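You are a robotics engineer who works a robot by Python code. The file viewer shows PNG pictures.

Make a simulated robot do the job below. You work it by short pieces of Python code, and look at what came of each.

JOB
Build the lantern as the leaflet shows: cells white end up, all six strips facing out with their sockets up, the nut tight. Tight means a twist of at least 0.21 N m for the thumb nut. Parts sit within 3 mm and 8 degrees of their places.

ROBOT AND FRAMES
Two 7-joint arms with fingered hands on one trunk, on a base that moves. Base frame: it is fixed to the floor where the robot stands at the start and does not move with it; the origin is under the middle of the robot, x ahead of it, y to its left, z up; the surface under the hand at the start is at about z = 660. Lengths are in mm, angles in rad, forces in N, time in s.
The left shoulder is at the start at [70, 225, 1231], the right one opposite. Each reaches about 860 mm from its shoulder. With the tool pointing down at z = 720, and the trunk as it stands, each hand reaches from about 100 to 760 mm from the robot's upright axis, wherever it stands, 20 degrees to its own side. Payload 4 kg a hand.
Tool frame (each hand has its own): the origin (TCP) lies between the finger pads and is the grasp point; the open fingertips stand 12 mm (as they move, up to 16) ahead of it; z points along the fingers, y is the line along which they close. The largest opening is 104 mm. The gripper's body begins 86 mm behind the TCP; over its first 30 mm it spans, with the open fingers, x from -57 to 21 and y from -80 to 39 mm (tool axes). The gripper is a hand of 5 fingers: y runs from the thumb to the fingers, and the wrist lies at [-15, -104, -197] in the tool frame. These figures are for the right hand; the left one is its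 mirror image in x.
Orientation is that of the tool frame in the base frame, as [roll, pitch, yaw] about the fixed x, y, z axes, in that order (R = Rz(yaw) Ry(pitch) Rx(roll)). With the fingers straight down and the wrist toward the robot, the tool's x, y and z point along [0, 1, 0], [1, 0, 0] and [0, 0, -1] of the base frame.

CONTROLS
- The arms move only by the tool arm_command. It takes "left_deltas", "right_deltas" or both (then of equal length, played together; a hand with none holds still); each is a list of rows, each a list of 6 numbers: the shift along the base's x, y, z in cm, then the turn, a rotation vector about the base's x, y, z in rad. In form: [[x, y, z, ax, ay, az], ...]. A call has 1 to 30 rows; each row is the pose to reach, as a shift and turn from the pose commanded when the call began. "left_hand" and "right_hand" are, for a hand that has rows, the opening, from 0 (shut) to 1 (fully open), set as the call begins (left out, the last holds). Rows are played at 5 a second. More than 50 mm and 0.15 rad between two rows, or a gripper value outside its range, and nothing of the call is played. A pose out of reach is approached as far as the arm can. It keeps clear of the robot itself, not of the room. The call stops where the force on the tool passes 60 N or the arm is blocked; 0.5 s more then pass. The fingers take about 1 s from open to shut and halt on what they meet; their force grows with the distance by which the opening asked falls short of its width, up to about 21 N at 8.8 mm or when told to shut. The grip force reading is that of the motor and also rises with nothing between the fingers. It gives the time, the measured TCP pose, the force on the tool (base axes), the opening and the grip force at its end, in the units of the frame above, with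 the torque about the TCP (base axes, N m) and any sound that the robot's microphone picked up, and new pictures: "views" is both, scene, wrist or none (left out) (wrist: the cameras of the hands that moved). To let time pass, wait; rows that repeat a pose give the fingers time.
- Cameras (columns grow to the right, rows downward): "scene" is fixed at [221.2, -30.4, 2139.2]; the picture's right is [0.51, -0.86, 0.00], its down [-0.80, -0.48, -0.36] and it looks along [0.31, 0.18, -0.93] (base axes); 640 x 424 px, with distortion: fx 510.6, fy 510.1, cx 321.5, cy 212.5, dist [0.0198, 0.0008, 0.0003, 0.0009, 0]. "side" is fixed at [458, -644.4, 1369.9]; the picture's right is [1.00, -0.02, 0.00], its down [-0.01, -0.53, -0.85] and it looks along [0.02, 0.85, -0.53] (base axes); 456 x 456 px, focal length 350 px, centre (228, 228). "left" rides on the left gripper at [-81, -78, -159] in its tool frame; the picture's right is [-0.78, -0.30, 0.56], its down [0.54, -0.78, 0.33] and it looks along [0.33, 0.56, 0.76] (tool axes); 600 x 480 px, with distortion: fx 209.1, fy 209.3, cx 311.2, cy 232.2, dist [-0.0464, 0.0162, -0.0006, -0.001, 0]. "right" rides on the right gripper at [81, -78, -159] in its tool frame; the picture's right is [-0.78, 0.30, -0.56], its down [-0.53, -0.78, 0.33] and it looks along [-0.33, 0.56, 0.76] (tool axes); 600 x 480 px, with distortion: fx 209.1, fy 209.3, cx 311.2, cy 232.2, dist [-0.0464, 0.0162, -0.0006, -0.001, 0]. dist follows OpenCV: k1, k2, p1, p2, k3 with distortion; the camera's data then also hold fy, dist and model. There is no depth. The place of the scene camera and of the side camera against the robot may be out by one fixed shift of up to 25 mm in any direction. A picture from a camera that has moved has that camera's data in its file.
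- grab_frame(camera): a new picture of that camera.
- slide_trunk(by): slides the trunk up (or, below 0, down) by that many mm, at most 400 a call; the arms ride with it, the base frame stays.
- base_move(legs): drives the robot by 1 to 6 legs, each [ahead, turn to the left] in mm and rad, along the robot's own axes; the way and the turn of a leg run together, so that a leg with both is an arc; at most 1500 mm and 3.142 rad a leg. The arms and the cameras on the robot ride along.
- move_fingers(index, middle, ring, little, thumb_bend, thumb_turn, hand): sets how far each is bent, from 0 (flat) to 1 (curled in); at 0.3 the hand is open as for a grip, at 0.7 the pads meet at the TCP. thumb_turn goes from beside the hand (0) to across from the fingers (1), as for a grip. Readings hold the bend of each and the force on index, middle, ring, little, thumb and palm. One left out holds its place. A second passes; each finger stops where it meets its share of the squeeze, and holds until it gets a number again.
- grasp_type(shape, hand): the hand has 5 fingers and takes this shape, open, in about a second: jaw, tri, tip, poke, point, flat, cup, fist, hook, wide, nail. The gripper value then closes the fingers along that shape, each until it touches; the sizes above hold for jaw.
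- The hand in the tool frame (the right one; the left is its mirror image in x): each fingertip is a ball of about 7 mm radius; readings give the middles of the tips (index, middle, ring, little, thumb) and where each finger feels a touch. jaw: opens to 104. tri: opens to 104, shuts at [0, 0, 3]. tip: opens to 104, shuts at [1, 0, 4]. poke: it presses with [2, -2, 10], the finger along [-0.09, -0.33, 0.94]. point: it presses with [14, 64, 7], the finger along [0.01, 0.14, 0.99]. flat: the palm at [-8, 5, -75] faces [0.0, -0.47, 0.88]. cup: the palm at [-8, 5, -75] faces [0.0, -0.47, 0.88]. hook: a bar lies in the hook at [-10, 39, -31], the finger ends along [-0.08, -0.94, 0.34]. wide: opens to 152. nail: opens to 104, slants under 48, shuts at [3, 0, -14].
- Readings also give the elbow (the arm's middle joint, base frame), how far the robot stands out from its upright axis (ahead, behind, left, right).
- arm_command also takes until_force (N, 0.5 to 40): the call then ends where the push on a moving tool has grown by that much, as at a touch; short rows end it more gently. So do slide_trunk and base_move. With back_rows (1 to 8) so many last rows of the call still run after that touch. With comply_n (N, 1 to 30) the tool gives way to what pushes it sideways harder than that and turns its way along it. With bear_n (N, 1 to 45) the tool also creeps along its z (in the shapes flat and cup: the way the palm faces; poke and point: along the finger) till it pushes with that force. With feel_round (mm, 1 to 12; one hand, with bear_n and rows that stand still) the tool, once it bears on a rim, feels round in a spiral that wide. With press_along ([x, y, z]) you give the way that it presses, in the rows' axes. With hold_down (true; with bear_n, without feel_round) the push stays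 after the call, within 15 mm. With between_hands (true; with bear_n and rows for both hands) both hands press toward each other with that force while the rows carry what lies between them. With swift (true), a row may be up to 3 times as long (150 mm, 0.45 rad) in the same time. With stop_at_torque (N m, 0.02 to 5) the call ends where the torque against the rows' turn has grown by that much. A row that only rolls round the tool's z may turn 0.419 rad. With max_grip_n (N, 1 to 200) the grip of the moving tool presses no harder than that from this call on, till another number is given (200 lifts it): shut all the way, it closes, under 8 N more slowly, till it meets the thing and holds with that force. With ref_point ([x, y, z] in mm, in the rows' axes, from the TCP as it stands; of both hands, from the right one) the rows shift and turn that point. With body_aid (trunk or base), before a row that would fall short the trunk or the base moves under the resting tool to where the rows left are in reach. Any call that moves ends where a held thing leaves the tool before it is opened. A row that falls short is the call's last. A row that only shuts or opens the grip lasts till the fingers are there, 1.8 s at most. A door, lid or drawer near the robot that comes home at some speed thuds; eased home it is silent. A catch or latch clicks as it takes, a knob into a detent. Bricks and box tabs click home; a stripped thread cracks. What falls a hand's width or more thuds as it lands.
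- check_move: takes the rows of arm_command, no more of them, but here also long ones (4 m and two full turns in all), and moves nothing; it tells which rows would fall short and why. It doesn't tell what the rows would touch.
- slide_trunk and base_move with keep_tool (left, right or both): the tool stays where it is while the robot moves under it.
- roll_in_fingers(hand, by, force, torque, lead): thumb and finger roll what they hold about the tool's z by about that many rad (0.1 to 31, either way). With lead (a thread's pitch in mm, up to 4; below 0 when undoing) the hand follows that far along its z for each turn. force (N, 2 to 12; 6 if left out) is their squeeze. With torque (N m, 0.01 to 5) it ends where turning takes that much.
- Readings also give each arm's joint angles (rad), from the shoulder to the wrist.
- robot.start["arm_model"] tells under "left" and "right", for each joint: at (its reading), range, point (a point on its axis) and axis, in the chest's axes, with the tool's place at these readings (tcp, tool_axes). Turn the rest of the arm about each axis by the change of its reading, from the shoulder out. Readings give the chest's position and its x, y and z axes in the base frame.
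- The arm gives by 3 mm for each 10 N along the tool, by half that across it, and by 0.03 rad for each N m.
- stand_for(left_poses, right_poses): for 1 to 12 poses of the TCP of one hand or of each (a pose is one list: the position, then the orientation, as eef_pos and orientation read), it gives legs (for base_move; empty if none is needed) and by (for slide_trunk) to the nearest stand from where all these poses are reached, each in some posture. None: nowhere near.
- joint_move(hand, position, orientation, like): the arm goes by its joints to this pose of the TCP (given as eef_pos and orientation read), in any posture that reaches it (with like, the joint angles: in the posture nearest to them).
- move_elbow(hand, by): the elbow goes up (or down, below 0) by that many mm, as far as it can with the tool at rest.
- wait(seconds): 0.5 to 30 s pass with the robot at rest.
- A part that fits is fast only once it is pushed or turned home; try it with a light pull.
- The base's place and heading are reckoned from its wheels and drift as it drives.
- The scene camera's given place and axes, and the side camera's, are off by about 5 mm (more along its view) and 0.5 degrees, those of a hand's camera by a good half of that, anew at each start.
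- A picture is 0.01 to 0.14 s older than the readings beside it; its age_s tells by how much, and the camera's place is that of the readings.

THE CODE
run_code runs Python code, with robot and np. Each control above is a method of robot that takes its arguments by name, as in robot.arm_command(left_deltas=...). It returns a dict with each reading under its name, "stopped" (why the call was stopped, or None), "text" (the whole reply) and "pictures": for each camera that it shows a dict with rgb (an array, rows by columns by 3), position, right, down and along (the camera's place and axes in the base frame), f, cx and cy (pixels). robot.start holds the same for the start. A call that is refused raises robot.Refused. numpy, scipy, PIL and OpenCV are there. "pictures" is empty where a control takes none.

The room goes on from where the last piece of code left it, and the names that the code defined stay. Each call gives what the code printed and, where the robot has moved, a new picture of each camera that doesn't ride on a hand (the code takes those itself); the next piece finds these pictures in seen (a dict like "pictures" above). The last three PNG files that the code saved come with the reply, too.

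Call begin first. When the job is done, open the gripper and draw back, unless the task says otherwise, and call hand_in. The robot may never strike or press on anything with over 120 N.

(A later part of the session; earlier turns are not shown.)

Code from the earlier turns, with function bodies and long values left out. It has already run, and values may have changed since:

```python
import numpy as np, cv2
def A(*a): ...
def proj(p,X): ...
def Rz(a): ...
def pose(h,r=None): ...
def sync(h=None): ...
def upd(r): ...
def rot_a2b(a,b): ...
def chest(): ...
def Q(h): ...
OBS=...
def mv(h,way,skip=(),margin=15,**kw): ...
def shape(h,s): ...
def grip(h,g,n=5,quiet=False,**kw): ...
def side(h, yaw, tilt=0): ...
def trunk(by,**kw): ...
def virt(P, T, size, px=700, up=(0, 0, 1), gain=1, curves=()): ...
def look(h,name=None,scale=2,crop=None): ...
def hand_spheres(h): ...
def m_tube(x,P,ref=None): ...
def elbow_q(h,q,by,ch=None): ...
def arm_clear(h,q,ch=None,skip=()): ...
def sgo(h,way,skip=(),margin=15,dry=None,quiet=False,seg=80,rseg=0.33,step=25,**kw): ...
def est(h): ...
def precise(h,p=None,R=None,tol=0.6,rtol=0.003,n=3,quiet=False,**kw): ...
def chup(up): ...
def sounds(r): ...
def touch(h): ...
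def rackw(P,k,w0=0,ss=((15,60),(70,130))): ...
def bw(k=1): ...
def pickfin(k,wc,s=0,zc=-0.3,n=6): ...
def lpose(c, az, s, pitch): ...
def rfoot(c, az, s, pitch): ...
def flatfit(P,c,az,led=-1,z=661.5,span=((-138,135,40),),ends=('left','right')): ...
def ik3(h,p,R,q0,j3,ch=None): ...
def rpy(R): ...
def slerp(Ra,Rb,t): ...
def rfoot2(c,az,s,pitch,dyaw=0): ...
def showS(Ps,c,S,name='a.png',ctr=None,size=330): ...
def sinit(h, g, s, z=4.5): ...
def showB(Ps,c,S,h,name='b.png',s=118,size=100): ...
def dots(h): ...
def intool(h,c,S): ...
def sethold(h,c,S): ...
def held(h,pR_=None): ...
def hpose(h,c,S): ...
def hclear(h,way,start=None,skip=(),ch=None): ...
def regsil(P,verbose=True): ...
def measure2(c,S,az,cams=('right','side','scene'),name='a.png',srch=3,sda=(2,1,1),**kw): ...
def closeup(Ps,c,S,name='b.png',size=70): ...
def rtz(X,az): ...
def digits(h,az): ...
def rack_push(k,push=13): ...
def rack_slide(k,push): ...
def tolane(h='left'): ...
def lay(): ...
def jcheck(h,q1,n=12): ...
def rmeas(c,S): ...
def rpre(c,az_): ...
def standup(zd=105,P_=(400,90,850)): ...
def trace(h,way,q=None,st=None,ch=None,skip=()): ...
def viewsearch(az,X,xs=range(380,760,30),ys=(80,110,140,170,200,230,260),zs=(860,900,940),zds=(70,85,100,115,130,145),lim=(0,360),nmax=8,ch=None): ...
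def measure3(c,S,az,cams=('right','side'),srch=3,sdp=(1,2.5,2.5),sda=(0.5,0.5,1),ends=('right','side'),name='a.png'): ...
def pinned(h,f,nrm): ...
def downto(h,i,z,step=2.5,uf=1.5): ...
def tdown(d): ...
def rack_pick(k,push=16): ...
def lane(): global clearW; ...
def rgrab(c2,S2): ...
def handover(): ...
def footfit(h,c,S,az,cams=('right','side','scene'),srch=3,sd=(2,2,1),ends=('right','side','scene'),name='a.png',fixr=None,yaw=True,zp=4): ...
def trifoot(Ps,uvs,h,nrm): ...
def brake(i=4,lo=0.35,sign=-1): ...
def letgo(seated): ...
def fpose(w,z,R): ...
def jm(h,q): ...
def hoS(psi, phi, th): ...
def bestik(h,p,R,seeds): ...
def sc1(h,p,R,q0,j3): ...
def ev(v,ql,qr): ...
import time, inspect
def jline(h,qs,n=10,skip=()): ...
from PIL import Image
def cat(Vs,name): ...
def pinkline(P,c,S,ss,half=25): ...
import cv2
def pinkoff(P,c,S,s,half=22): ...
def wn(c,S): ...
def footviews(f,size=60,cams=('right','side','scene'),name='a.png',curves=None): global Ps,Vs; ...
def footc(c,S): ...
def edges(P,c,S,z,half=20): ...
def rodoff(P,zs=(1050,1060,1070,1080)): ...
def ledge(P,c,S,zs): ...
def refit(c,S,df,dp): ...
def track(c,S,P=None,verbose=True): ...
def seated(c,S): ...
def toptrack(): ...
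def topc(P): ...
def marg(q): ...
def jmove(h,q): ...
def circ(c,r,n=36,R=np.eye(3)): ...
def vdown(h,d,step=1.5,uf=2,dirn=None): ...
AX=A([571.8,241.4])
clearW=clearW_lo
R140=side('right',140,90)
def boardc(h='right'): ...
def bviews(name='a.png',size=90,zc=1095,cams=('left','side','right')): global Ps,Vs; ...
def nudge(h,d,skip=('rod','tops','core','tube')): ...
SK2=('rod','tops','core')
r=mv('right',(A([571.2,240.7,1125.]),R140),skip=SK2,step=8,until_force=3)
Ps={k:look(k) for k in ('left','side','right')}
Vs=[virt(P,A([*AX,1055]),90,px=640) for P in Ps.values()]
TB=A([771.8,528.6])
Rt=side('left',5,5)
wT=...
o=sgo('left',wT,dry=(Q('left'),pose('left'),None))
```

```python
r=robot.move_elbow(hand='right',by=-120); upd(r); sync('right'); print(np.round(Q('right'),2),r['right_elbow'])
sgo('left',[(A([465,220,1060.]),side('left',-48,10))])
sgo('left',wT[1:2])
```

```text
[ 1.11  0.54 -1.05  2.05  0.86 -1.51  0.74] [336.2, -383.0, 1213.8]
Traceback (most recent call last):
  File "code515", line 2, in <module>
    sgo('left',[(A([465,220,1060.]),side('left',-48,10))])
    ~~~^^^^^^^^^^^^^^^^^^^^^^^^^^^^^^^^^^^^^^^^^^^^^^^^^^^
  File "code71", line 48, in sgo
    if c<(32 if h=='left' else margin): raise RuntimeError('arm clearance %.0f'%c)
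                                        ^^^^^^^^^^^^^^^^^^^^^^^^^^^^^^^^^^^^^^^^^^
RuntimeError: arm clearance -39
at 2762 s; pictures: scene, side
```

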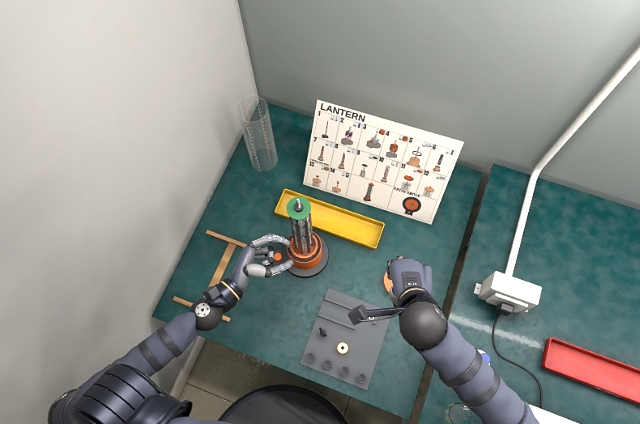

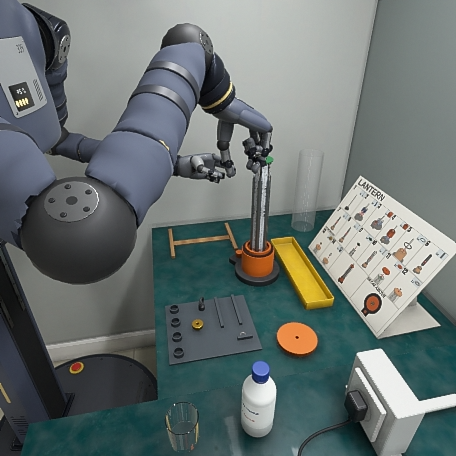

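```python
r=robot.wait(seconds=0.5); upd(r)
print({k:r[k] for k in ('left_eef_pos','left_joint angles','left_elbow','stands out','stops so far','left_mean force')})
print(arm_clear('left',Q('left')))
e=r['left_elbow']; print('wall at',505+0.176*e[0])
```

```text
{'left_eef_pos': [469.6, 211.0, 1019.2], 'left_joint angles': [-0.431, 0.504, -0.136, 2.04, 2.025, 0.141, -0.106], 'left_elbow': [-32.0, 381.8, 1059.0], 'stands out': [560.0, 270.0, 455.0, 456.0], 'stops so far': 2, 'left_mean force': [-0.17, 0.25, -0.16]}
(np.float64(45.871860717864266), np.float64(144.38870659111942))
wall at 499.368
at 2763 s; pictures: scene, side
```

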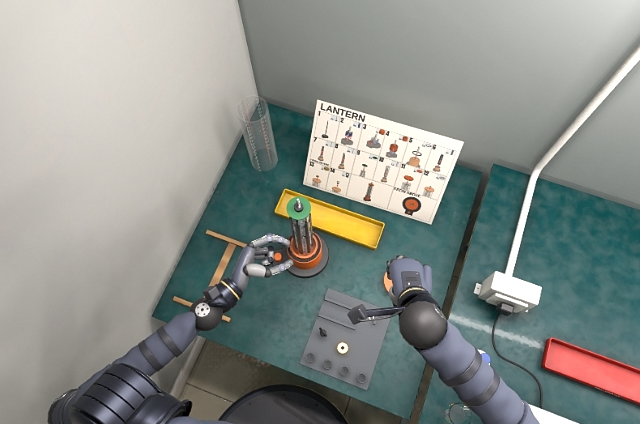

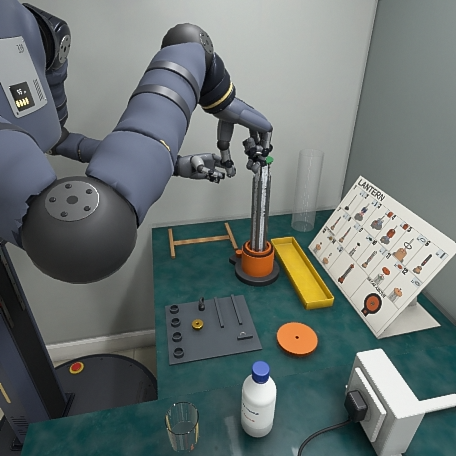

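```python
pe,Re=est('left')
q=Q('left')
for j3 in (-0.136,-0.05,0.05,0.15,0.25):
    q,e=ik3('left',pe,Re,q,j3); print(np.round(q,2),round(e,3),np.round(arm_clear('left',q)))
for by in (-15,-30,-45): print(by,elbow_q('left',Q('left'),by))
```

```text
[-0.43  0.51 -0.14  2.05  2.04  0.14 -0.12] 0.0 [ 45. 145.]
[-0.44  0.39 -0.05  2.05  3.03  0.06 -1.19] 0.0 [ 76. 131.]
[-0.44  0.24  0.05  2.05  4.28  0.16 -2.52] 0.0 [112. 106.]
[-0.43  0.09  0.15  2.05  4.43  0.31 -2.76] 0.0 [93. 61.]
[-0.4  -0.05  0.25  2.05  4.45  0.46 -2.88] 0.0 [47. 18.]
-15 (array([-0.438,  0.446, -0.093,  2.04 ,  2.281,  0.089, -0.398]), np.float64(-6.696858664729689))
-30 (array([-0.438,  0.446, -0.093,  2.04 ,  2.281,  0.089, -0.398]), np.float64(-6.696858664729689))
-45 (array([-0.438,  0.446, -0.093,  2.04 ,  2.281,  0.089, -0.398]), np.float64(-6.696858664729689))
at 2763 s; pictures: none, as the robot has not moved
```

```python
wb=[(A([478,206,972.]),side('left',-48,0)),(A([460,240,985.]),side('left',-52,20)),(A([440,280,1040.]),side('left',-55,28))]
trace('left',wb)
```

```text
[475. 209. 995.] zd -48 [-0.42  0.18  0.06  1.93  1.86 -0.19 -0.13] 0.000 [107.  87.]
[478. 206. 972.] zd -48 [-0.37 -0.01  0.19  1.81  1.92 -0.4  -0.32] 0.000 [60. 31.]
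[469. 223. 978.] zd -50 [-0.42  0.58 -0.18  1.95  1.78  0.13  0.14] 0.000 [ 27. 165.]
[460. 240. 985.] zd -52 [-0.35  0.97 -0.39  2.07  2.25  0.4  -0.11] 0.000 [-55. 190.]
[ 450.  260. 1012.] zd -53 [-0.42  1.18 -0.34  2.17  2.38  0.46 -0.11] 0.001 [-86. 205.]
[ 440.  280. 1040.] zd -55 [-0.64  1.44 -0.15  2.25  2.38  0.52  0.05] 0.000 [-105.  221.]
at 2763 s; pictures: none, as the robot has not moved
```

```python
wb=[(A([478,206,968.]),side('left',-48,0)),(A([465,190,968.]),side('left',-68,0)),(A([450,225,1010.]),side('left',-68,15)),(A([455,240,1080.]),side('left',-58,20)),(A([505,205,1175.]),side('left',-50,15))]
trace('left',wb)
```

```text
[475. 209. 993.] zd -48 [-0.41  0.16  0.07  1.92  1.85 -0.2  -0.14] 0.000 [106.  82.]
[478. 206. 968.] zd -48 [-0.37 -0.02  0.2   1.8   1.93 -0.41 -0.34] 0.000 [57. 28.]
[472. 198. 968.] zd -58 [-0.34  0.1   0.17  1.76  1.96 -0.53 -0.27] 0.000 [99. 67.]
[465. 190. 968.] zd -68 [-0.3   0.2   0.14  1.7   1.99 -0.67 -0.23] 0.000 [116.  98.]
[458. 208. 989.] zd -68 [-0.37  0.37  0.11  1.86  1.85 -0.53 -0.02] 0.001 [ 82. 147.]
[ 450.  225. 1010.] zd -68 [-0.43  0.59  0.07  2.    1.65 -0.39  0.29] 0.000 [ 19. 203.]
[ 452.  232. 1045.] zd -63 [-0.47  0.65  0.11  2.15  1.13 -0.35  0.87] 0.000 [  3. 203.]
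[ 455.  240. 1080.] zd -58 [-0.44  0.5   0.23  2.28  0.86 -0.59  1.07] 0.000 [ 41. 181.]
[ 472.  228. 1112.] zd -55 [-0.32  0.41  0.22  2.34  0.72 -0.73  1.18] 0.000 [ 72. 160.]
[ 488.  217. 1143.] zd -53 [-0.2   0.33  0.19  2.38  0.59 -0.85  1.27] 0.000 [102. 137.]
[ 505.  205. 1175.] zd -50 [-0.08  0.26  0.14  2.41  0.46 -0.97  1.35] 0.000 [131. 116.]
at 2763 s; pictures: none, as the robot has not moved
```

```python
r=mv('left',wb[0],step=10); print(np.round(Q('left'),2),np.round(arm_clear('left',Q('left'))))
if Q('left')[5]<-0.2:
    r=mv('left',wb[1],step=10); print(np.round(Q('left'),2),np.round(arm_clear('left',Q('left'))))
    o=sgo('left',wb[2:],dry=(Q('left'),pose('left'),None),seg=40,rseg=0.15); print(o[3:])
```

```text
L t=2765 p [476.8, 204.8, 969.4] F [-0.4, 0.5, -0.4] T [0.0, -0.01, 0.03] gap 32.1 grip 0.1 ff [0.1, 0.0, 0.1, 0.0, 0.2, 0.0]  
[-0.38  0.01  0.17  1.8   2.   -0.39 -0.37] [68. 38.]
L t=2766 p [464.1, 191.0, 969.7] F [-0.2, -0.3, 0.2] T [-0.01, -0.01, 0.0] gap 32.1 grip 0.1 ff [0.1, 0.0, 0.0, 0.1, 0.0, 0.0]  
[-0.31  0.26  0.09  1.7   2.09 -0.61 -0.29] [116. 115.]
dry [ 505.  205. 1175.] (35.5, 'board') 0 elbow moves [-15] [-0.02 -0.03  0.27  2.41  0.52 -1.11  1.03] elbow [  81.  222. 1001.] arm/body 111 34
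((35.5, 'board'), 0)
at 2766 s; pictures: scene, side
```

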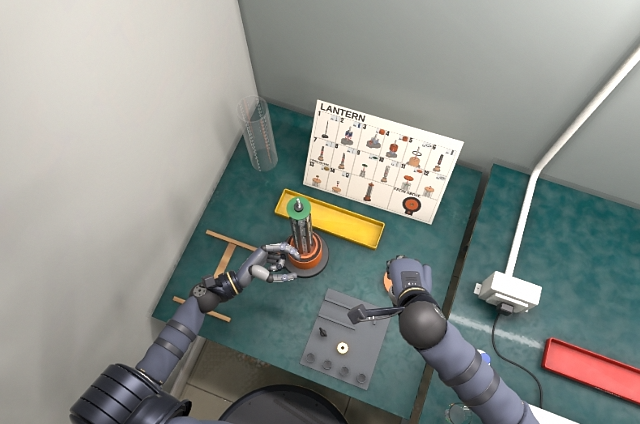

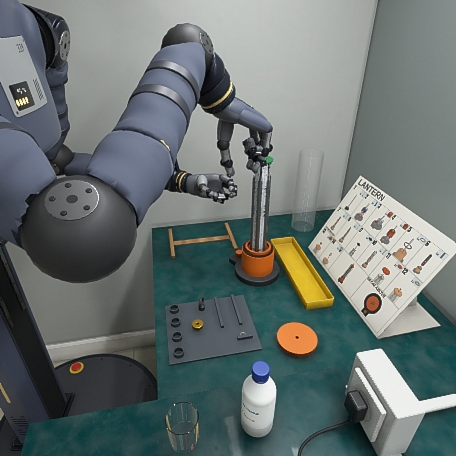

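```python
r=robot.move_elbow(hand='left',by=-15); upd(r); sync('left'); print(np.round(Q('left'),2),np.round(arm_clear('left',Q('left'))))
for w_ in wb[2:]:
    sgo('left',[w_],seg=40,rseg=0.15)
```

```text
[-0.29  0.11  0.23  1.7   1.87 -0.76 -0.18] [104.  71.]
L t=2769 p [449.7, 224.7, 1011.0] F [-0.9, -0.3, 0.6] T [0.0, 0.01, -0.02] gap 32.1 grip 0.2 ff [0.0, 0.0, 0.1, 0.0, 0.0, 0.0]  
  q [-0.375  0.29   0.267  1.998  1.471 -0.709  0.274] elbow [-27.6, 323.5, 1030.0] out [560.0, 270.0, 429.0, 456.0] chest z 1330.9 clear (np.float64(51.084297350371116), 'board')
L t=2771 p [454.9, 242.0, 1082.2] F [-1.0, -0.7, 0.1] T [0.0, -0.01, 0.01] gap 32.1 grip 0.0 ff [0.1, 0.1, 0.1, 0.0, 0.1, 0.1]  
  q [-0.36   0.257  0.344  2.285  0.965 -0.806  0.805] elbow [-22.7, 313.5, 1026.7] out [560.0, 270.0, 407.0, 455.0] chest z 1330.9 clear (np.float64(60.20976972588764), 'board')
L t=2774 p [504.3, 206.0, 1175.2] F [-0.7, 1.3, 0.5] T [-0.02, 0.01, 0.03] gap 32.1 grip 0.0 ff [0.0, 0.0, 0.1, 0.1, 0.0, 0.0]  
  q [-0.073  0.202  0.173  2.414  0.487 -1.004  1.274] elbow [64.6, 295.9, 1009.2] out [560.0, 270.0, 354.0, 455.0] chest z 1330.5 clear (np.float64(72.13170349660606), 'rod')
at 2774 s; pictures: scene, side
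```

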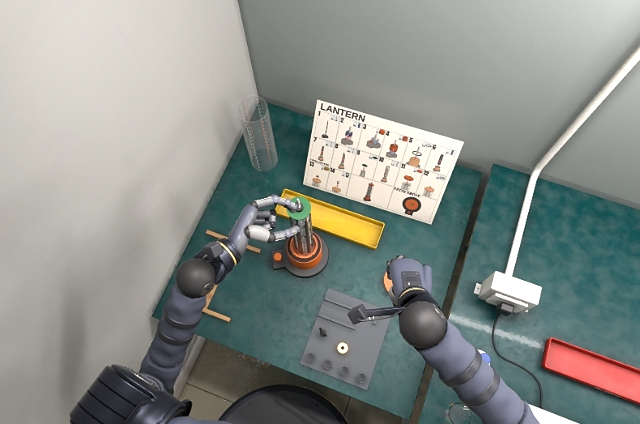

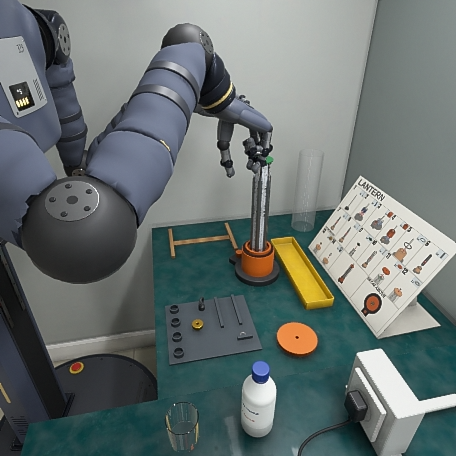

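```python
for w_ in wT[2:]:
    sgo('left',[w_],seg=60,rseg=0.2)
r=shape('left','jaw') if 'h' in inspect.signature(shape).parameters else None
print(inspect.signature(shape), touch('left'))
```

```text
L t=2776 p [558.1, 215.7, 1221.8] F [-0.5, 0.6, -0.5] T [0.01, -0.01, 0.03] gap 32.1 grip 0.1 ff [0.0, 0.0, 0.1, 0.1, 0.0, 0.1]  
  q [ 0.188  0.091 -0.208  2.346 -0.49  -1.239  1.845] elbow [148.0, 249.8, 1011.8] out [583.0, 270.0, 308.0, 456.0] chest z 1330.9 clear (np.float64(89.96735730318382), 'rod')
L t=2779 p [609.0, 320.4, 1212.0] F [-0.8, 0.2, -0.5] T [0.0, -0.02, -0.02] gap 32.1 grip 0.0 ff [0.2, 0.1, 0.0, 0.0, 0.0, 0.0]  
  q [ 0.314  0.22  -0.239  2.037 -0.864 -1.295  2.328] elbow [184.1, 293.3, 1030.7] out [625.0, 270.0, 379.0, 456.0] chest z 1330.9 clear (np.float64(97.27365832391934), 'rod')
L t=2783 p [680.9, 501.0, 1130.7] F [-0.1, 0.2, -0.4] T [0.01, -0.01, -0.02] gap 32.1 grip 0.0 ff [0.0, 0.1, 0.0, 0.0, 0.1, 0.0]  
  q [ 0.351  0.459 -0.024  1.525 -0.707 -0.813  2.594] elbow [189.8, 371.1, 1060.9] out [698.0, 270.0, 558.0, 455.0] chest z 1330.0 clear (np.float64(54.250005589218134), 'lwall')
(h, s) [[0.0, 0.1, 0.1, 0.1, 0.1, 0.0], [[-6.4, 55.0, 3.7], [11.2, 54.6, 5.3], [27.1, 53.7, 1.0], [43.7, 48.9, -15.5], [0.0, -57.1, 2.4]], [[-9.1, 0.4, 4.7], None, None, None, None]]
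at 2784 s; pictures: scene, side
```

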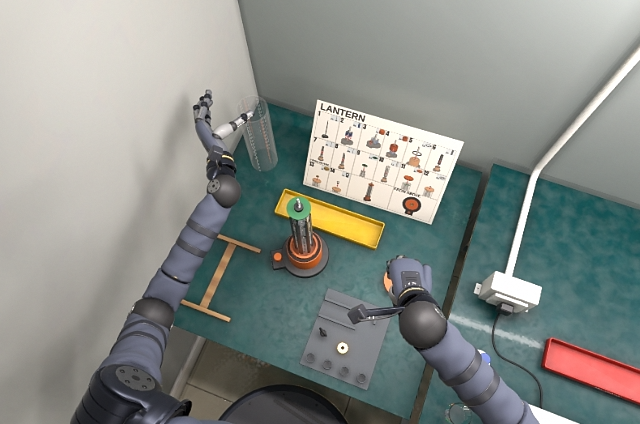

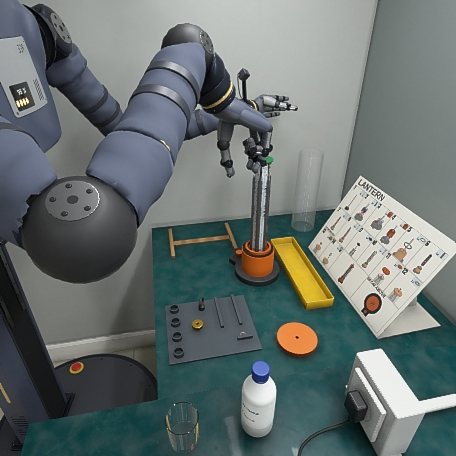

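```python
for d in (-80,-160,-233):
    ch=chup(d)
    print(d,[ (h,np.round(arm_clear(h,Q(h),ch))) for h in ('left','right')], clearW(hand_spheres('left',est('left')[0]+[0,0,d],est('left')[1])) if 0 else '')
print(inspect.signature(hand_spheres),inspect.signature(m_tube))
```

```text
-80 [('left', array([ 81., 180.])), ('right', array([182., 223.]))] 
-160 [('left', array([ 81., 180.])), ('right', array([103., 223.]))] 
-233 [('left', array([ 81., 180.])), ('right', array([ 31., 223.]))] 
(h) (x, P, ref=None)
at 2784 s; pictures: none, as the robot has not moved
```

```python
sgo('right',[(A([510,30,1170.]),side('right',120,90))])
print(np.round(arm_clear('right',Q('right'),chup(-233))))
r=trunk(1097-chest()[0][2])
sgo('left',[(A([685,521,885.]),Rt)])
Ps={k:look(k) for k in ('left','side','scene','right')}
def tubec(c,zb=660,R=np.eye(3),P=None,L=300):
    u=R[:,2]; b=A([c[0],c[1],zb]) if len(c)==2 else A(c)
    cur=[circ(b,42.5,40,R),circ(b+L*u,42.5,40,R)]
    if P is not None:
        d=b+150*u-A(P['position']); d-=u*(d@u); D=np.linalg.norm(d); d/=D; e=np.cross(d,u); s_=42.5/D; cs_=np.sqrt(1-s_*s_)
        for sg in (1,-1): cur.append(A([b+t*u+42.5*(sg*cs_*e-s_*d) for t in np.arange(0,L+1,12)]))
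    return cur
Vs=[virt(Ps[k],A([*TB,840.]),380,px=640,curves=tubec(TB,P=Ps[k])) for k in ('left','side','scene')]; cat(Vs,'a.png')
```

```text
R t=2786 p [509.7, 32.1, 1168.0] F [-0.7, -0.5, 0.5] T [0.01, -0.01, 0.0] gap 32.5 grip 0.0 ff [0.0, 0.0, 0.1, 0.1, 0.0, 0.0]  
  q [ 1.23   0.304 -1.073  1.892  0.853 -1.611  0.806] elbow [373.1, -306.1, 1231.9] out [698.0, 270.0, 572.0, 377.0] chest z 1330.4 clear (np.float64(190.39379262004454), 'board')
[ 67. 227.]
trunk [-0.2, 0.3, 1098.8] None
L t=2791 p [685.0, 520.3, 884.4] F [-0.8, -0.2, -0.4] T [-0.06, -0.04, -0.01] gap 98.1 grip 0.0 ff [0.0, 0.0, 0.0, 0.0, 0.1, 0.1]  
  q [ 0.363  0.469 -0.007  1.438 -0.731 -0.742  2.641] elbow [191.4, 373.7, 829.4] out [703.0, 270.0, 594.0, 376.0] chest z 1098.8 clear (np.float64(21.783109566262656), 'lwall')
at 2791 s; pictures: scene, side, a.png
```

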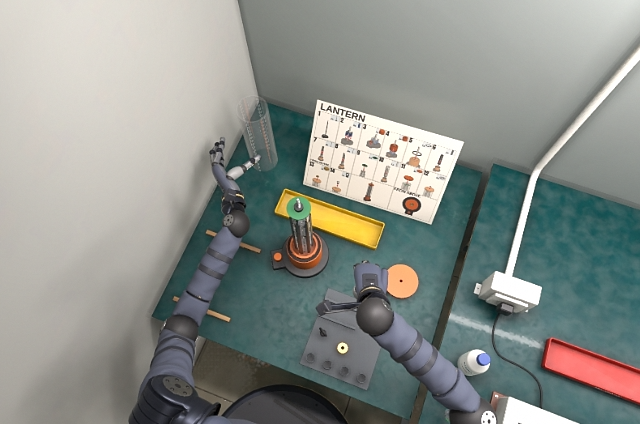

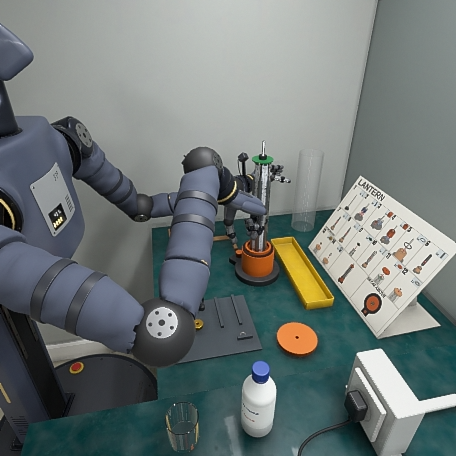

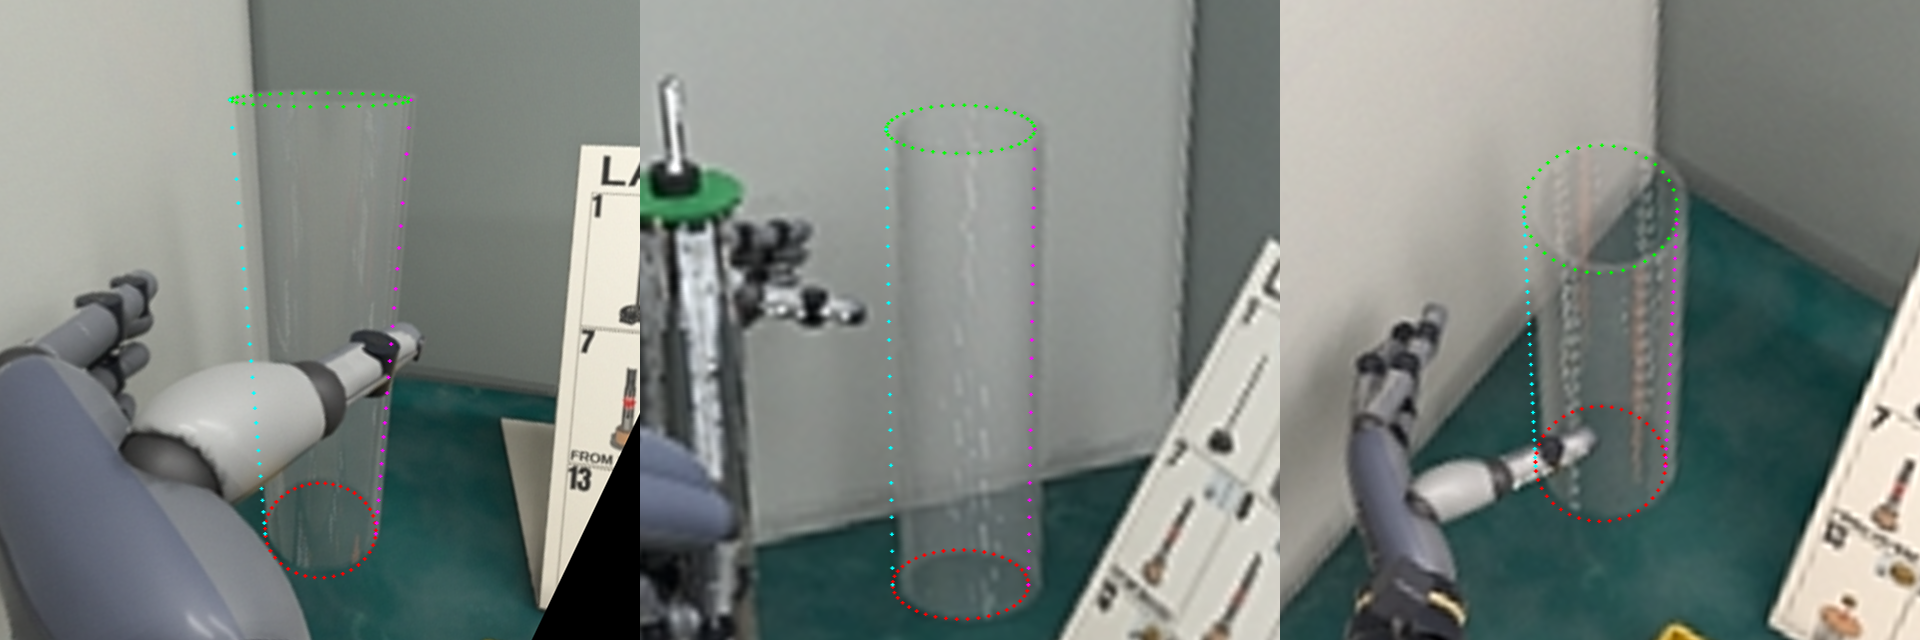

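```python
def tprof(P,b,u,t0,t1,half=60,n=25):
    d=b+(t0+t1)/2*u-A(P['position']); d-=u*(d@u); D=np.linalg.norm(d); d/=D; e=np.cross(d,u)
    ws=np.arange(-half,half+.01,0.25)
    pts=(b[None,None]+np.linspace(t0,t1,n)[:,None,None]*u+ws[None,:,None]*e).reshape(-1,3)
    uv=proj(P,pts)
    v=cv2.remap(P['rgb'].astype(np.float32),uv[:,0].astype(np.float32).reshape(n,-1),uv[:,1].astype(np.float32).reshape(n,-1),cv2.INTER_CUBIC).mean(0).mean(1)
    return ws,v,e,D
def plotprof(profs,name='a.png',W=1400,H=260):
    ims=[]
    for ws,v in profs:
        im=np.full((H,W,3),255,np.uint8); x=((ws-ws[0])/(ws[-1]-ws[0])*(W-1)).astype(int); y=((1-(v-v.min())/(np.ptp(v)+1e-9))*(H-20)+10).astype(int)
        for w_ in range(int(np.ceil(ws[0]/5))*5,int(ws[-1])+1,5):
            xx=int((w_-ws[0])/(ws[-1]-ws[0])*(W-1)); cv2.line(im,(xx,0),(xx,H),(200,200,200),1); cv2.putText(im,str(w_),(xx+2,12),cv2.FONT_HERSHEY_SIMPLEX,0.4,(0,0,0))
        cv2.polylines(im,[np.c_[x,y].astype(np.int32)],False,(200,0,0),1); ims.append(im)
    Image.fromarray(np.concatenate(ims,0)).save(name)
UZ=A([0,0,1.]); b0=A([776.,527.,660])
pr_=[tprof(Ps['left'],b0,UZ,230,290),tprof(Ps['side'],b0,UZ,150,270),tprof(Ps['side'],b0,UZ,5,40),tprof(Ps['scene'],b0,UZ,20,150)]
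print([(np.round(p[2],2),round(p[3])) for p in pr_])
plotprof([p[:2] for p in pr_])
```

```text
[(array([ 0.39, -0.92,  0.  ]), 256), (array([ 0.97, -0.26,  0.  ]), 1216), (array([ 0.97, -0.26,  0.  ]), 1216), (array([ 0.72, -0.7 ,  0.  ]), 791)]
at 2791 s; pictures: a.png
```

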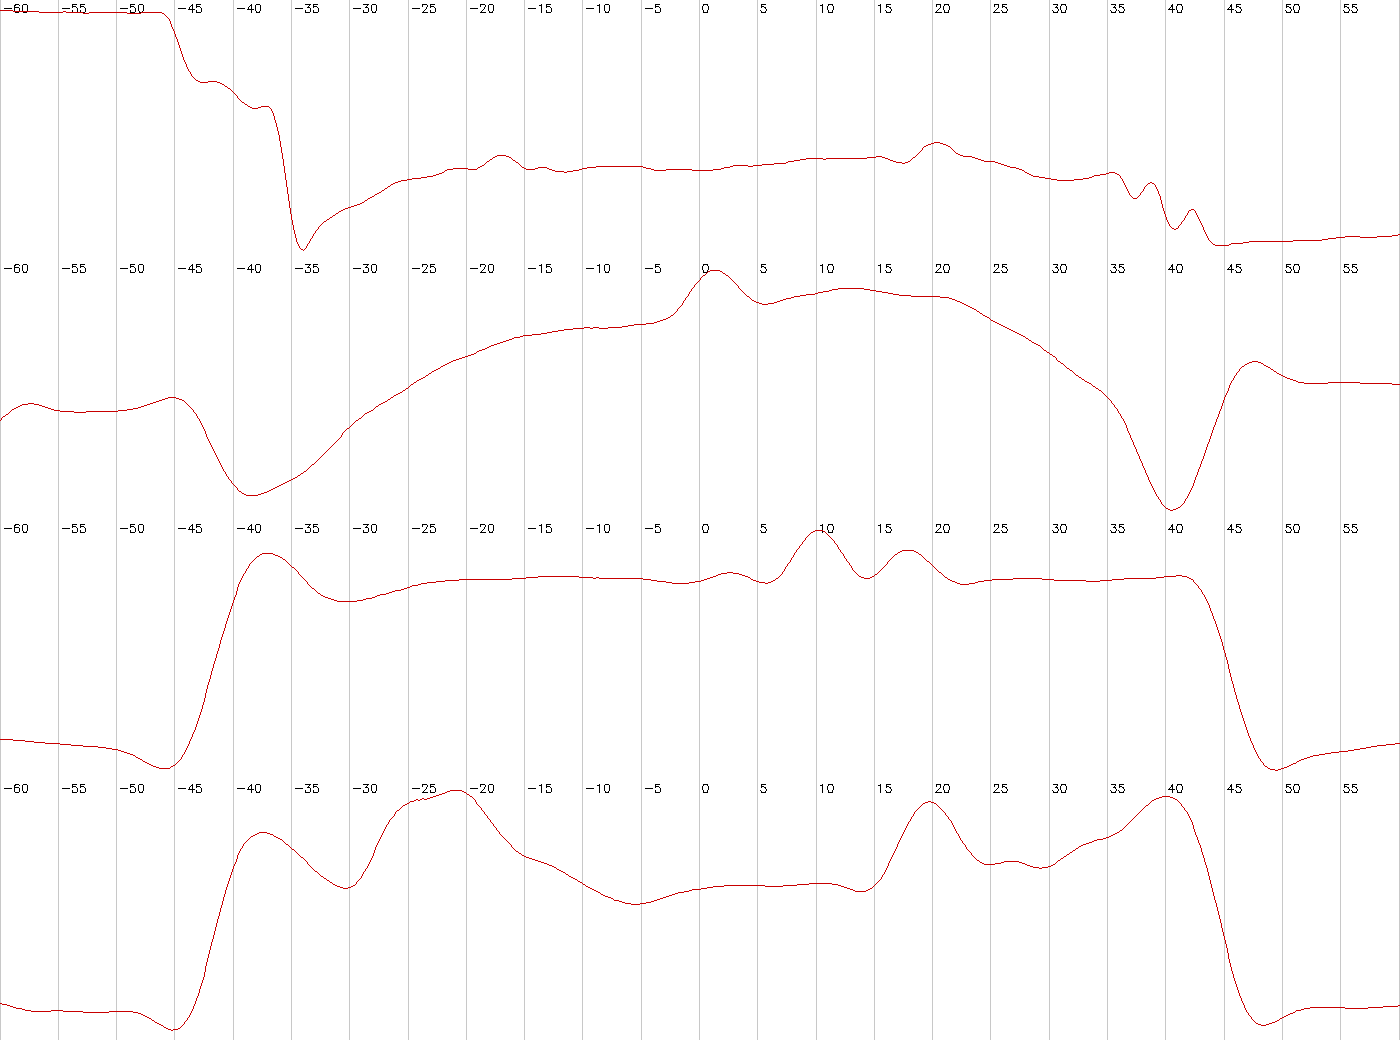

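```python
TB=A([777.,528.5]); OBS['tube']=(TB.copy(),44,961)
Rt=side('left',5,0)
r=grip('left',1.0,max_grip_n=10)
pt=A([*TB,881.])-2*Rt[:,2]+0.5*Rt[:,1]
o=sgo('left',[(pt-85*Rt[:,2],Rt),(pt,Rt)],dry=(Q('left'),pose('left'),None),skip=('tube',)); print(o[3:])
precise('left',pt-80*Rt[:,2],Rt,skip=('tube',),margin=10)
print(touch('left'))
r=mv('left',(pt,Rt),skip=('tube',),step=5,until_force=2,margin=10)
precise('left',pt,Rt,skip=('tube',),margin=10)
print(touch('left'))
Ps={k:look(k) for k in ('left','side','scene')}
Vs=[virt(Ps[k],A([*TB,860.]),260,px=640,curves=tubec(TB,P=Ps[k])) for k in ('left','side','scene')]; cat(Vs,'a.png')
```

```text
L t=2792 p [684.2, 519.7, 883.8] F [0.8, -1.0, 0.2] T [0.0, 0.03, 0.0] gap 98.1 grip 0.1 ff [0.0, 0.1, 0.0, 0.1, 0.0, 0.0]  
dry [775. 529. 881.] (22.5, 'lwall') 0.0 elbow moves [-20, 24] [ 1.06 -0.11  1.37  0.88 -1.29  0.22  1.76] elbow [360. 209. 942.] arm/body 31 183
((22.5, 'lwall'), 0.0004)
precise left 2 [695.3 521.9 881. ] err [-0.28  1.1  -0.36] [0.15 0.1  0.42]
[[0.1, 0.1, 0.0, 0.1, 0.1, 0.0], [[-5.3, 54.1, 4.2], [11.3, 59.2, 4.1], [27.8, 59.6, 0.6], [41.6, 55.0, -18.0], [-1.0, -60.1, 2.1]], [[-9.1, 0.4, 4.7], None, None, None, None]]
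L t=2799 p [774.7, 529.8, 881.6] F [0.5, 0.2, 0.2] T [-0.02, -0.01, -0.03] gap 98.1 grip 0.1 ff [0.0, 0.0, 0.0, 0.1, 0.0, 0.0]  
precise left 2 [775.  528.8 881. ] err [-0.4  -0.82  0.4 ] [ 0.21  0.14 -0.13]
[[0.0, 0.0, 0.0, 0.1, 0.0, 0.0], [[-5.3, 54.1, 4.2], [11.3, 59.2, 4.1], [27.8, 59.6, 0.6], [41.6, 55.0, -18.0], [-1.0, -60.1, 2.1]], [[-9.1, 0.4, 4.7], None, None, None, None]]
at 2801 s; pictures: scene, side, a.png
```

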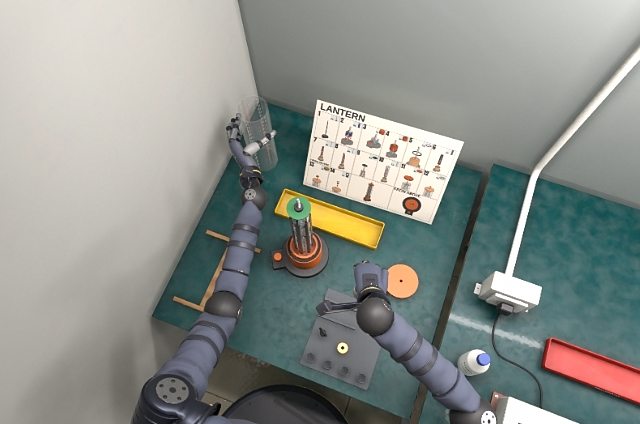

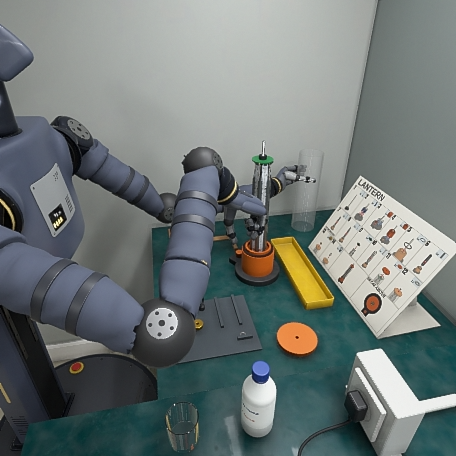

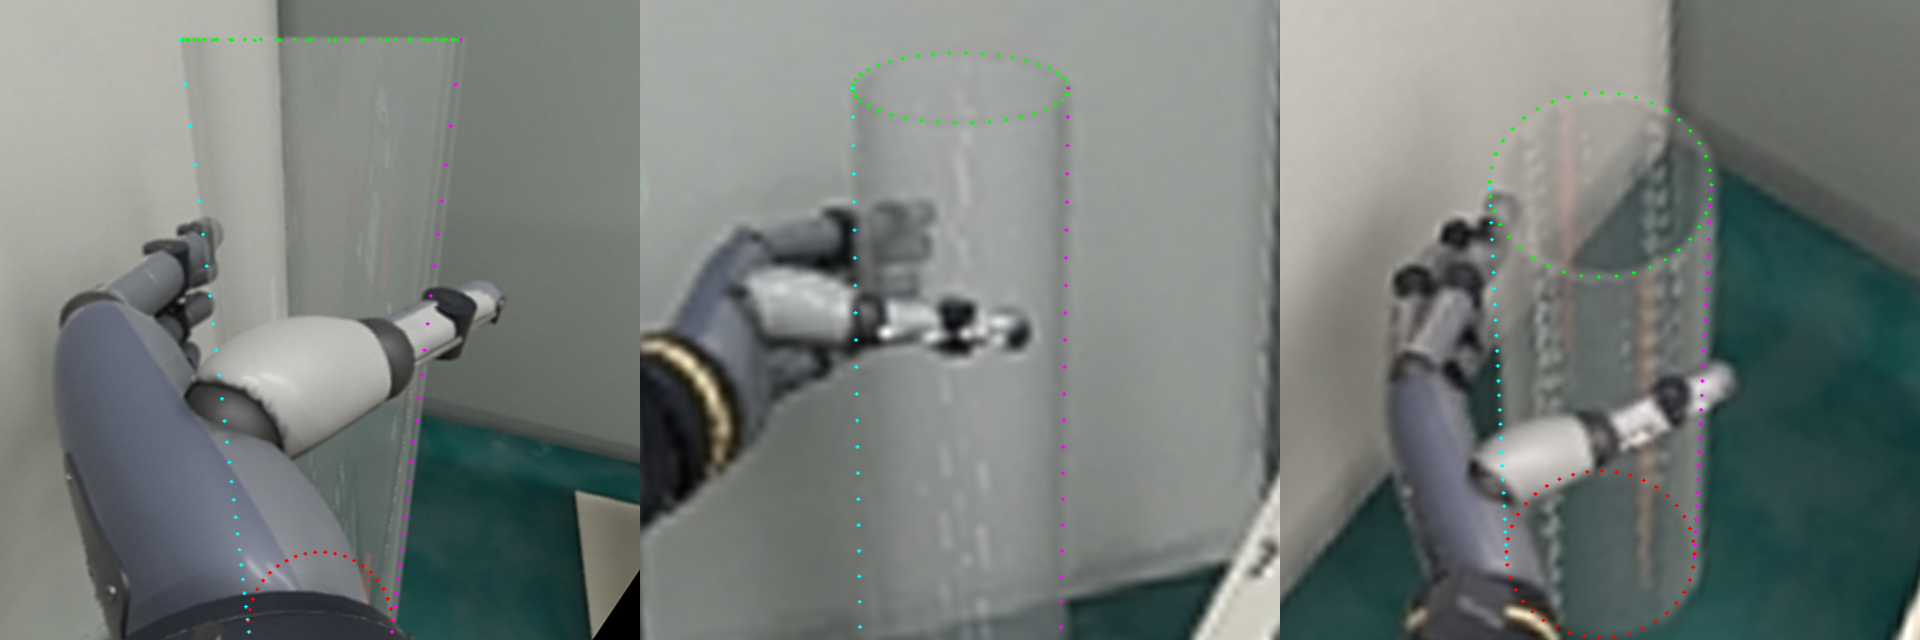

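```python
r=grip('left',0.0,max_grip_n=6); print(touch('left'))
r=grip('left',0.0,max_grip_n=10); print(touch('left'))
r=robot.wait(seconds=0.6); upd(r); print(r['left_mean force'])
pe,Re=est('left'); HT=(Re.T@(A([*TB,660.])-pe),Re.T@np.eye(3))
r=mv('left',(pe+A([0,0,30.]),Re),skip=('tube',),step=5,margin=10)
r=robot.wait(seconds=0.6); upd(r); print(r['left_mean force'],r['left_wrist_torque'],touch('left'))
def tube_held():
    pe,Re=est('left'); return pe+Re@HT[0],Re@HT[1]
b,RT=tube_held(); print(b,RT[:,2])
Ps={k:look(k) for k in ('left','side','scene')}
Vs=[virt(Ps[k],b+150*RT[:,2],400,px=640,curves=tubec(b,R=RT,P=Ps[k])) for k in ('left','side','scene')]; cat(Vs,'a.png')
```

```text
L t=2803 p [775.3, 527.1, 881.2] F [-1.3, 1.7, 0.2] T [0.06, -0.02, 0.03] gap 88.7 grip 5.9 ff [0.2, 3.1, 1.9, 0.0, 4.2, 0.0]  
[[0.2, 3.1, 1.9, 0.0, 4.2, 0.0], [[-6.4, 51.2, 5.2], [11.5, 45.9, 3.7], [28.6, 46.1, -0.2], [42.4, 45.6, -13.0], [-0.2, -50.6, 3.2]], [None, [10.7, 40.8, 3.4], [28.4, 41.0, -0.9], None, [-0.2, -44.4, 2.5]]]
L t=2804 p [775.2, 527.2, 881.5] F [-0.4, 0.3, 0.3] T [0.05, -0.03, 0.0] gap 88.1 grip 9.4 ff [3.1, 3.9, 2.4, 0.1, 8.2, 0.0]  
[[3.1, 3.9, 2.4, 0.1, 8.2, 0.0], [[-5.9, 47.1, 5.5], [11.7, 44.0, 4.2], [27.2, 45.1, 0.0], [42.2, 46.0, -13.0], [-0.2, -50.6, 3.2]], [[-7.6, 37.0, -7.7], [10.7, 39.0, 2.4], [27.4, 40.2, -0.8], None, [-0.2, -46.5, 4.2]]]
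[-0.4, 0.7, -0.17]
L t=2806 p [775.5, 528.2, 910.4] F [-1.2, 0.1, -3.3] T [0.04, 0.03, 0.0] gap 88.1 grip 10.2 ff [2.5, 3.4, 2.3, 0.0, 8.3, 0.0]  
[0.11, 0.09, -2.42] [-0.03, -0.02, 0.02] [[2.4, 3.6, 2.3, 0.0, 8.2, 0.0], [[-5.8, 47.1, 6.2], [12.0, 44.1, 3.9], [28.0, 45.2, 0.7], [42.2, 46.0, -13.0], [-0.3, -52.3, 2.7]], [[-5.7, 37.4, -7.7], [12.2, 38.8, 2.9], [28.4, 39.1, -0.6], None, [1.1, -46.3, 3.9]]]
[777.87  528.651 689.47 ] [0.001 0.002 1.   ]
at 2807 s; pictures: scene, side, a.png
```

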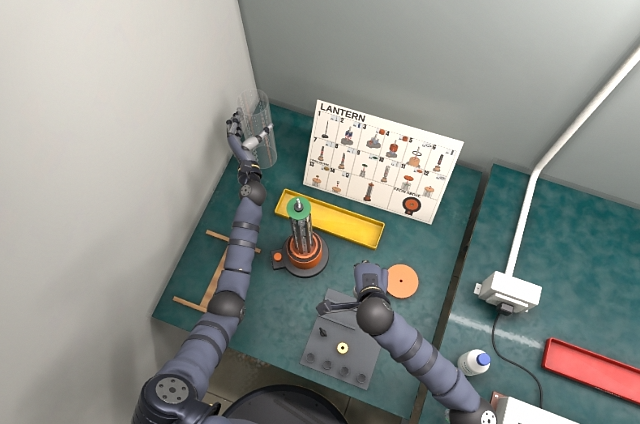

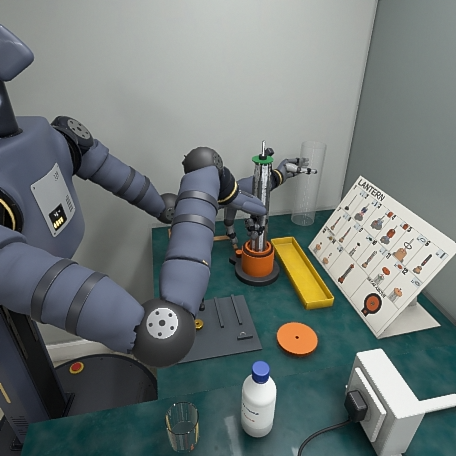

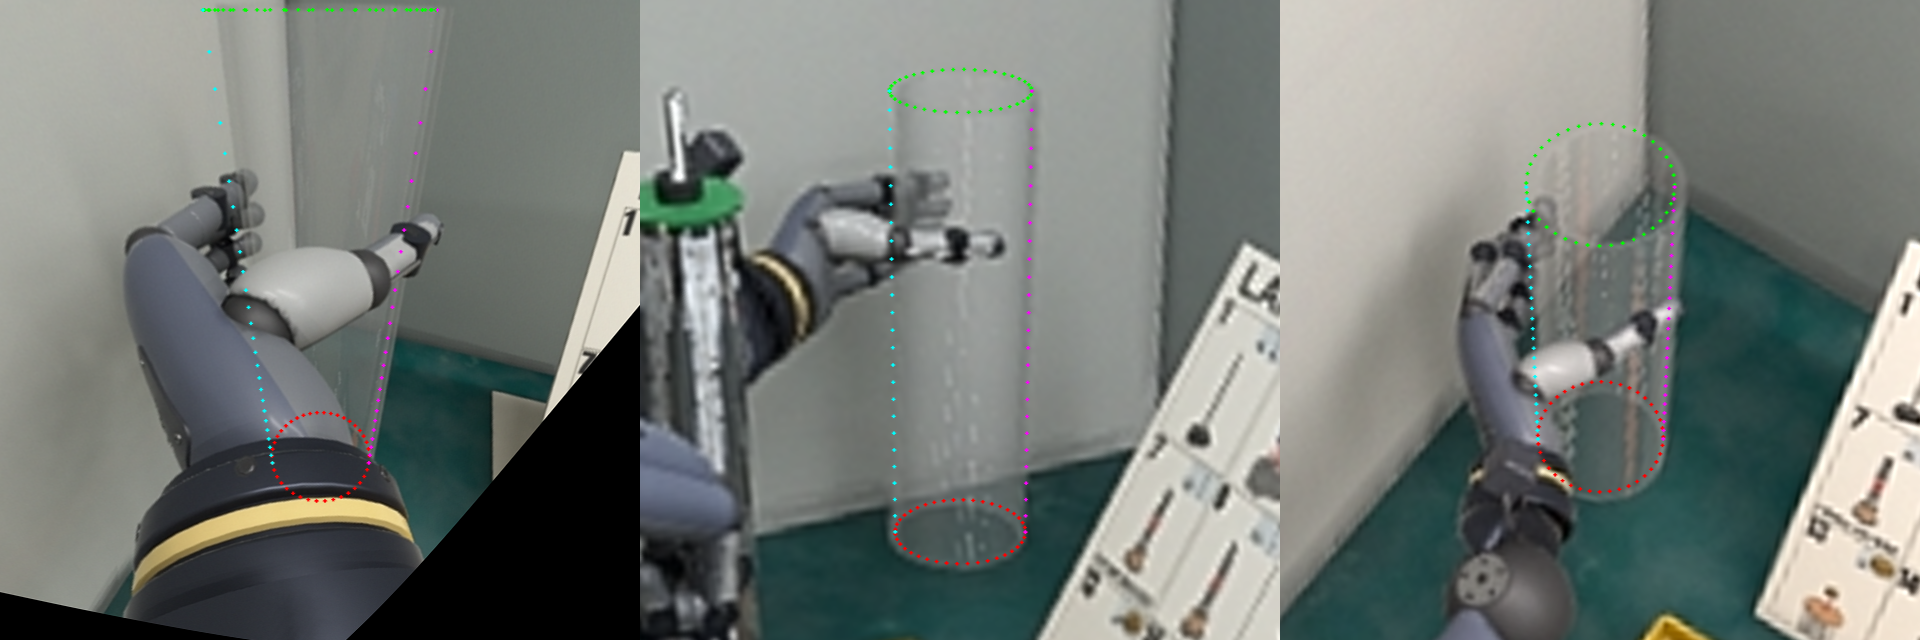

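```python
sync('left'); pe,Re=est('left')
del OBS['tube']
r=mv('left',(pe+A([-10,-25,20.]),Re),step=8,margin=10)
r=trunk(1360-chest()[0][2])
def tube_pose(b,yaw=0):
    # hand pose that puts the held tube upright with its bottom at b, turned by yaw from now
    pe,Re=est('left'); bb,RT=tube_held()
    dR=Rz(np.radians(yaw))@rot_a2b(RT[:,2],UZ)
    R=dR@Re; return A(b)-R@HT[0],R
print(Rz(0.1))
wU=[tube_pose([720,440,1115]),tube_pose([*AX,1115])]
trace('left',wU)
o=sgo('left',wU,dry=(Q('left'),pose('left'),None)); print(o[3:])
```

```text
L t=2809 p [765.7, 502.3, 933.4] F [0.6, 0.8, -2.9] T [0.01, 0.0, 0.02] gap 88.7 grip 9.9 ff [1.7, 3.7, 2.7, 0.1, 8.2, 0.0]  
trunk [0.8, 0.1, 1358.6] None
[[ 1.    -0.002  0.   ]
 [ 0.002  1.     0.   ]
 [ 0.     0.     1.   ]]
[ 754.  487. 1231.] zd 5 [ 0.67  0.12  0.29  1.29 -0.92 -0.54  2.32] 0.001 [102. 149.]
[ 742.  471. 1266.] zd 5 [ 0.67  0.11  0.26  1.42 -0.82 -0.65  2.19] 0.000 [118. 146.]
[ 730.  455. 1301.] zd 5 [ 0.68  0.1   0.23  1.53 -0.75 -0.76  2.09] 0.000 [131. 146.]
[ 718.  439. 1336.] zd 5 [ 0.71  0.08  0.2   1.62 -0.72 -0.86  2.  ] 0.000 [148. 149.]
[ 693.  406. 1336.] zd 5 [ 0.65  0.02  0.17  1.75 -0.76 -0.93  1.98] 0.000 [152. 126.]
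[ 668.  373. 1336.] zd 5 [ 0.59 -0.04  0.12  1.87 -0.81 -0.99  1.97] 0.000 [157. 102.]
[ 644.  340. 1336.] zd 5 [ 0.53 -0.11  0.06  1.97 -0.88 -1.04  1.96] 0.000 [149.  77.]
[ 619.  307. 1336.] zd 5 [ 0.48 -0.17 -0.01  2.06 -0.97 -1.08  1.95] 0.000 [141.  53.]
[ 594.  274. 1336.] zd 5 [ 0.42 -0.24 -0.1   2.13 -1.06 -1.11  1.95] 0.000 [132.  29.]
[ 569.  241. 1336.] zd 5 [ 0.36 -0.3  -0.21  2.19 -1.18 -1.15  1.96] 0.000 [124.   8.]
dry [ 569.  241. 1336.] (-7.2, 'arm') 0 elbow moves [] [ 0.36 -0.28 -0.22  2.19 -1.17 -1.16  1.97] elbow [ 200.  129. 1070.] arm/body 125 10
((-7.2, 'arm'), 0)
at 2812 s; pictures: scene, side
```

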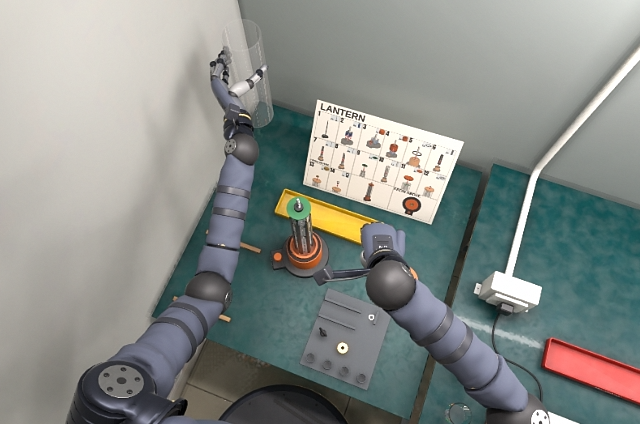

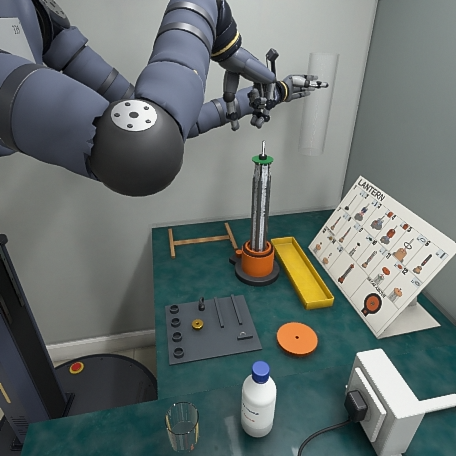

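```python
def tube_pose(b,yaw=0):
    pe,Re=est('left'); bb,RT=tube_held()
    dR=Rz(yaw)@rot_a2b(RT[:,2],UZ)
    R=dR@Re; return A(b)-R@HT[0],R
sgo('right',[(A([600,-50,1080.]),side('right',140,90))])
print(np.round(arm_clear('right',Q('right'),chup(-210))))
o=sgo('left',wU,dry=(Q('left'),pose('left'),None)); print(o[3:])
sgo('left',wU[:1],step=20)
print(touch('left')[0])
```

```text
R t=2816 p [599.6, -52.1, 1081.3] F [-0.7, 0.9, 0.5] T [0.0, 0.01, 0.01] gap 32.5 grip 0.2 ff [0.1, 0.1, 0.0, 0.1, 0.0, 0.1]  
  q [ 1.052  0.494 -1.045  1.546  1.101 -1.141  0.003] elbow [332.4, -368.4, 1219.1] out [782.0, 270.0, 571.0, 446.0] chest z 1358.7 clear (np.float64(201.24687770310942), 'column')
[ 65. 249.]
dry [ 569.  241. 1336.] (60.9, 'lwall') 0 elbow moves [] [ 0.36 -0.28 -0.21  2.19 -1.17 -1.16  1.97] elbow [ 200.  129. 1070.] arm/body 125 9
((60.9, 'lwall'), 0)
L t=2820 p [716.2, 439.6, 1338.0] F [0.4, 0.5, -2.5] T [-0.04, 0.02, 0.01] gap 86.3 grip 10.3 ff [0.3, 4.5, 2.4, 0.0, 7.0, 0.0]  
  q [ 0.686  0.236  0.047  1.627 -0.672 -0.969  2.166] elbow [289.2, 305.0, 1124.9] out [732.0, 270.0, 508.0, 445.0] chest z 1360.4 clear (np.float64(108.31197078832851), 'lwall')
[0.3, 4.5, 2.4, 0.0, 7.0, 0.0]
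at 2819 s; pictures: scene, side
```

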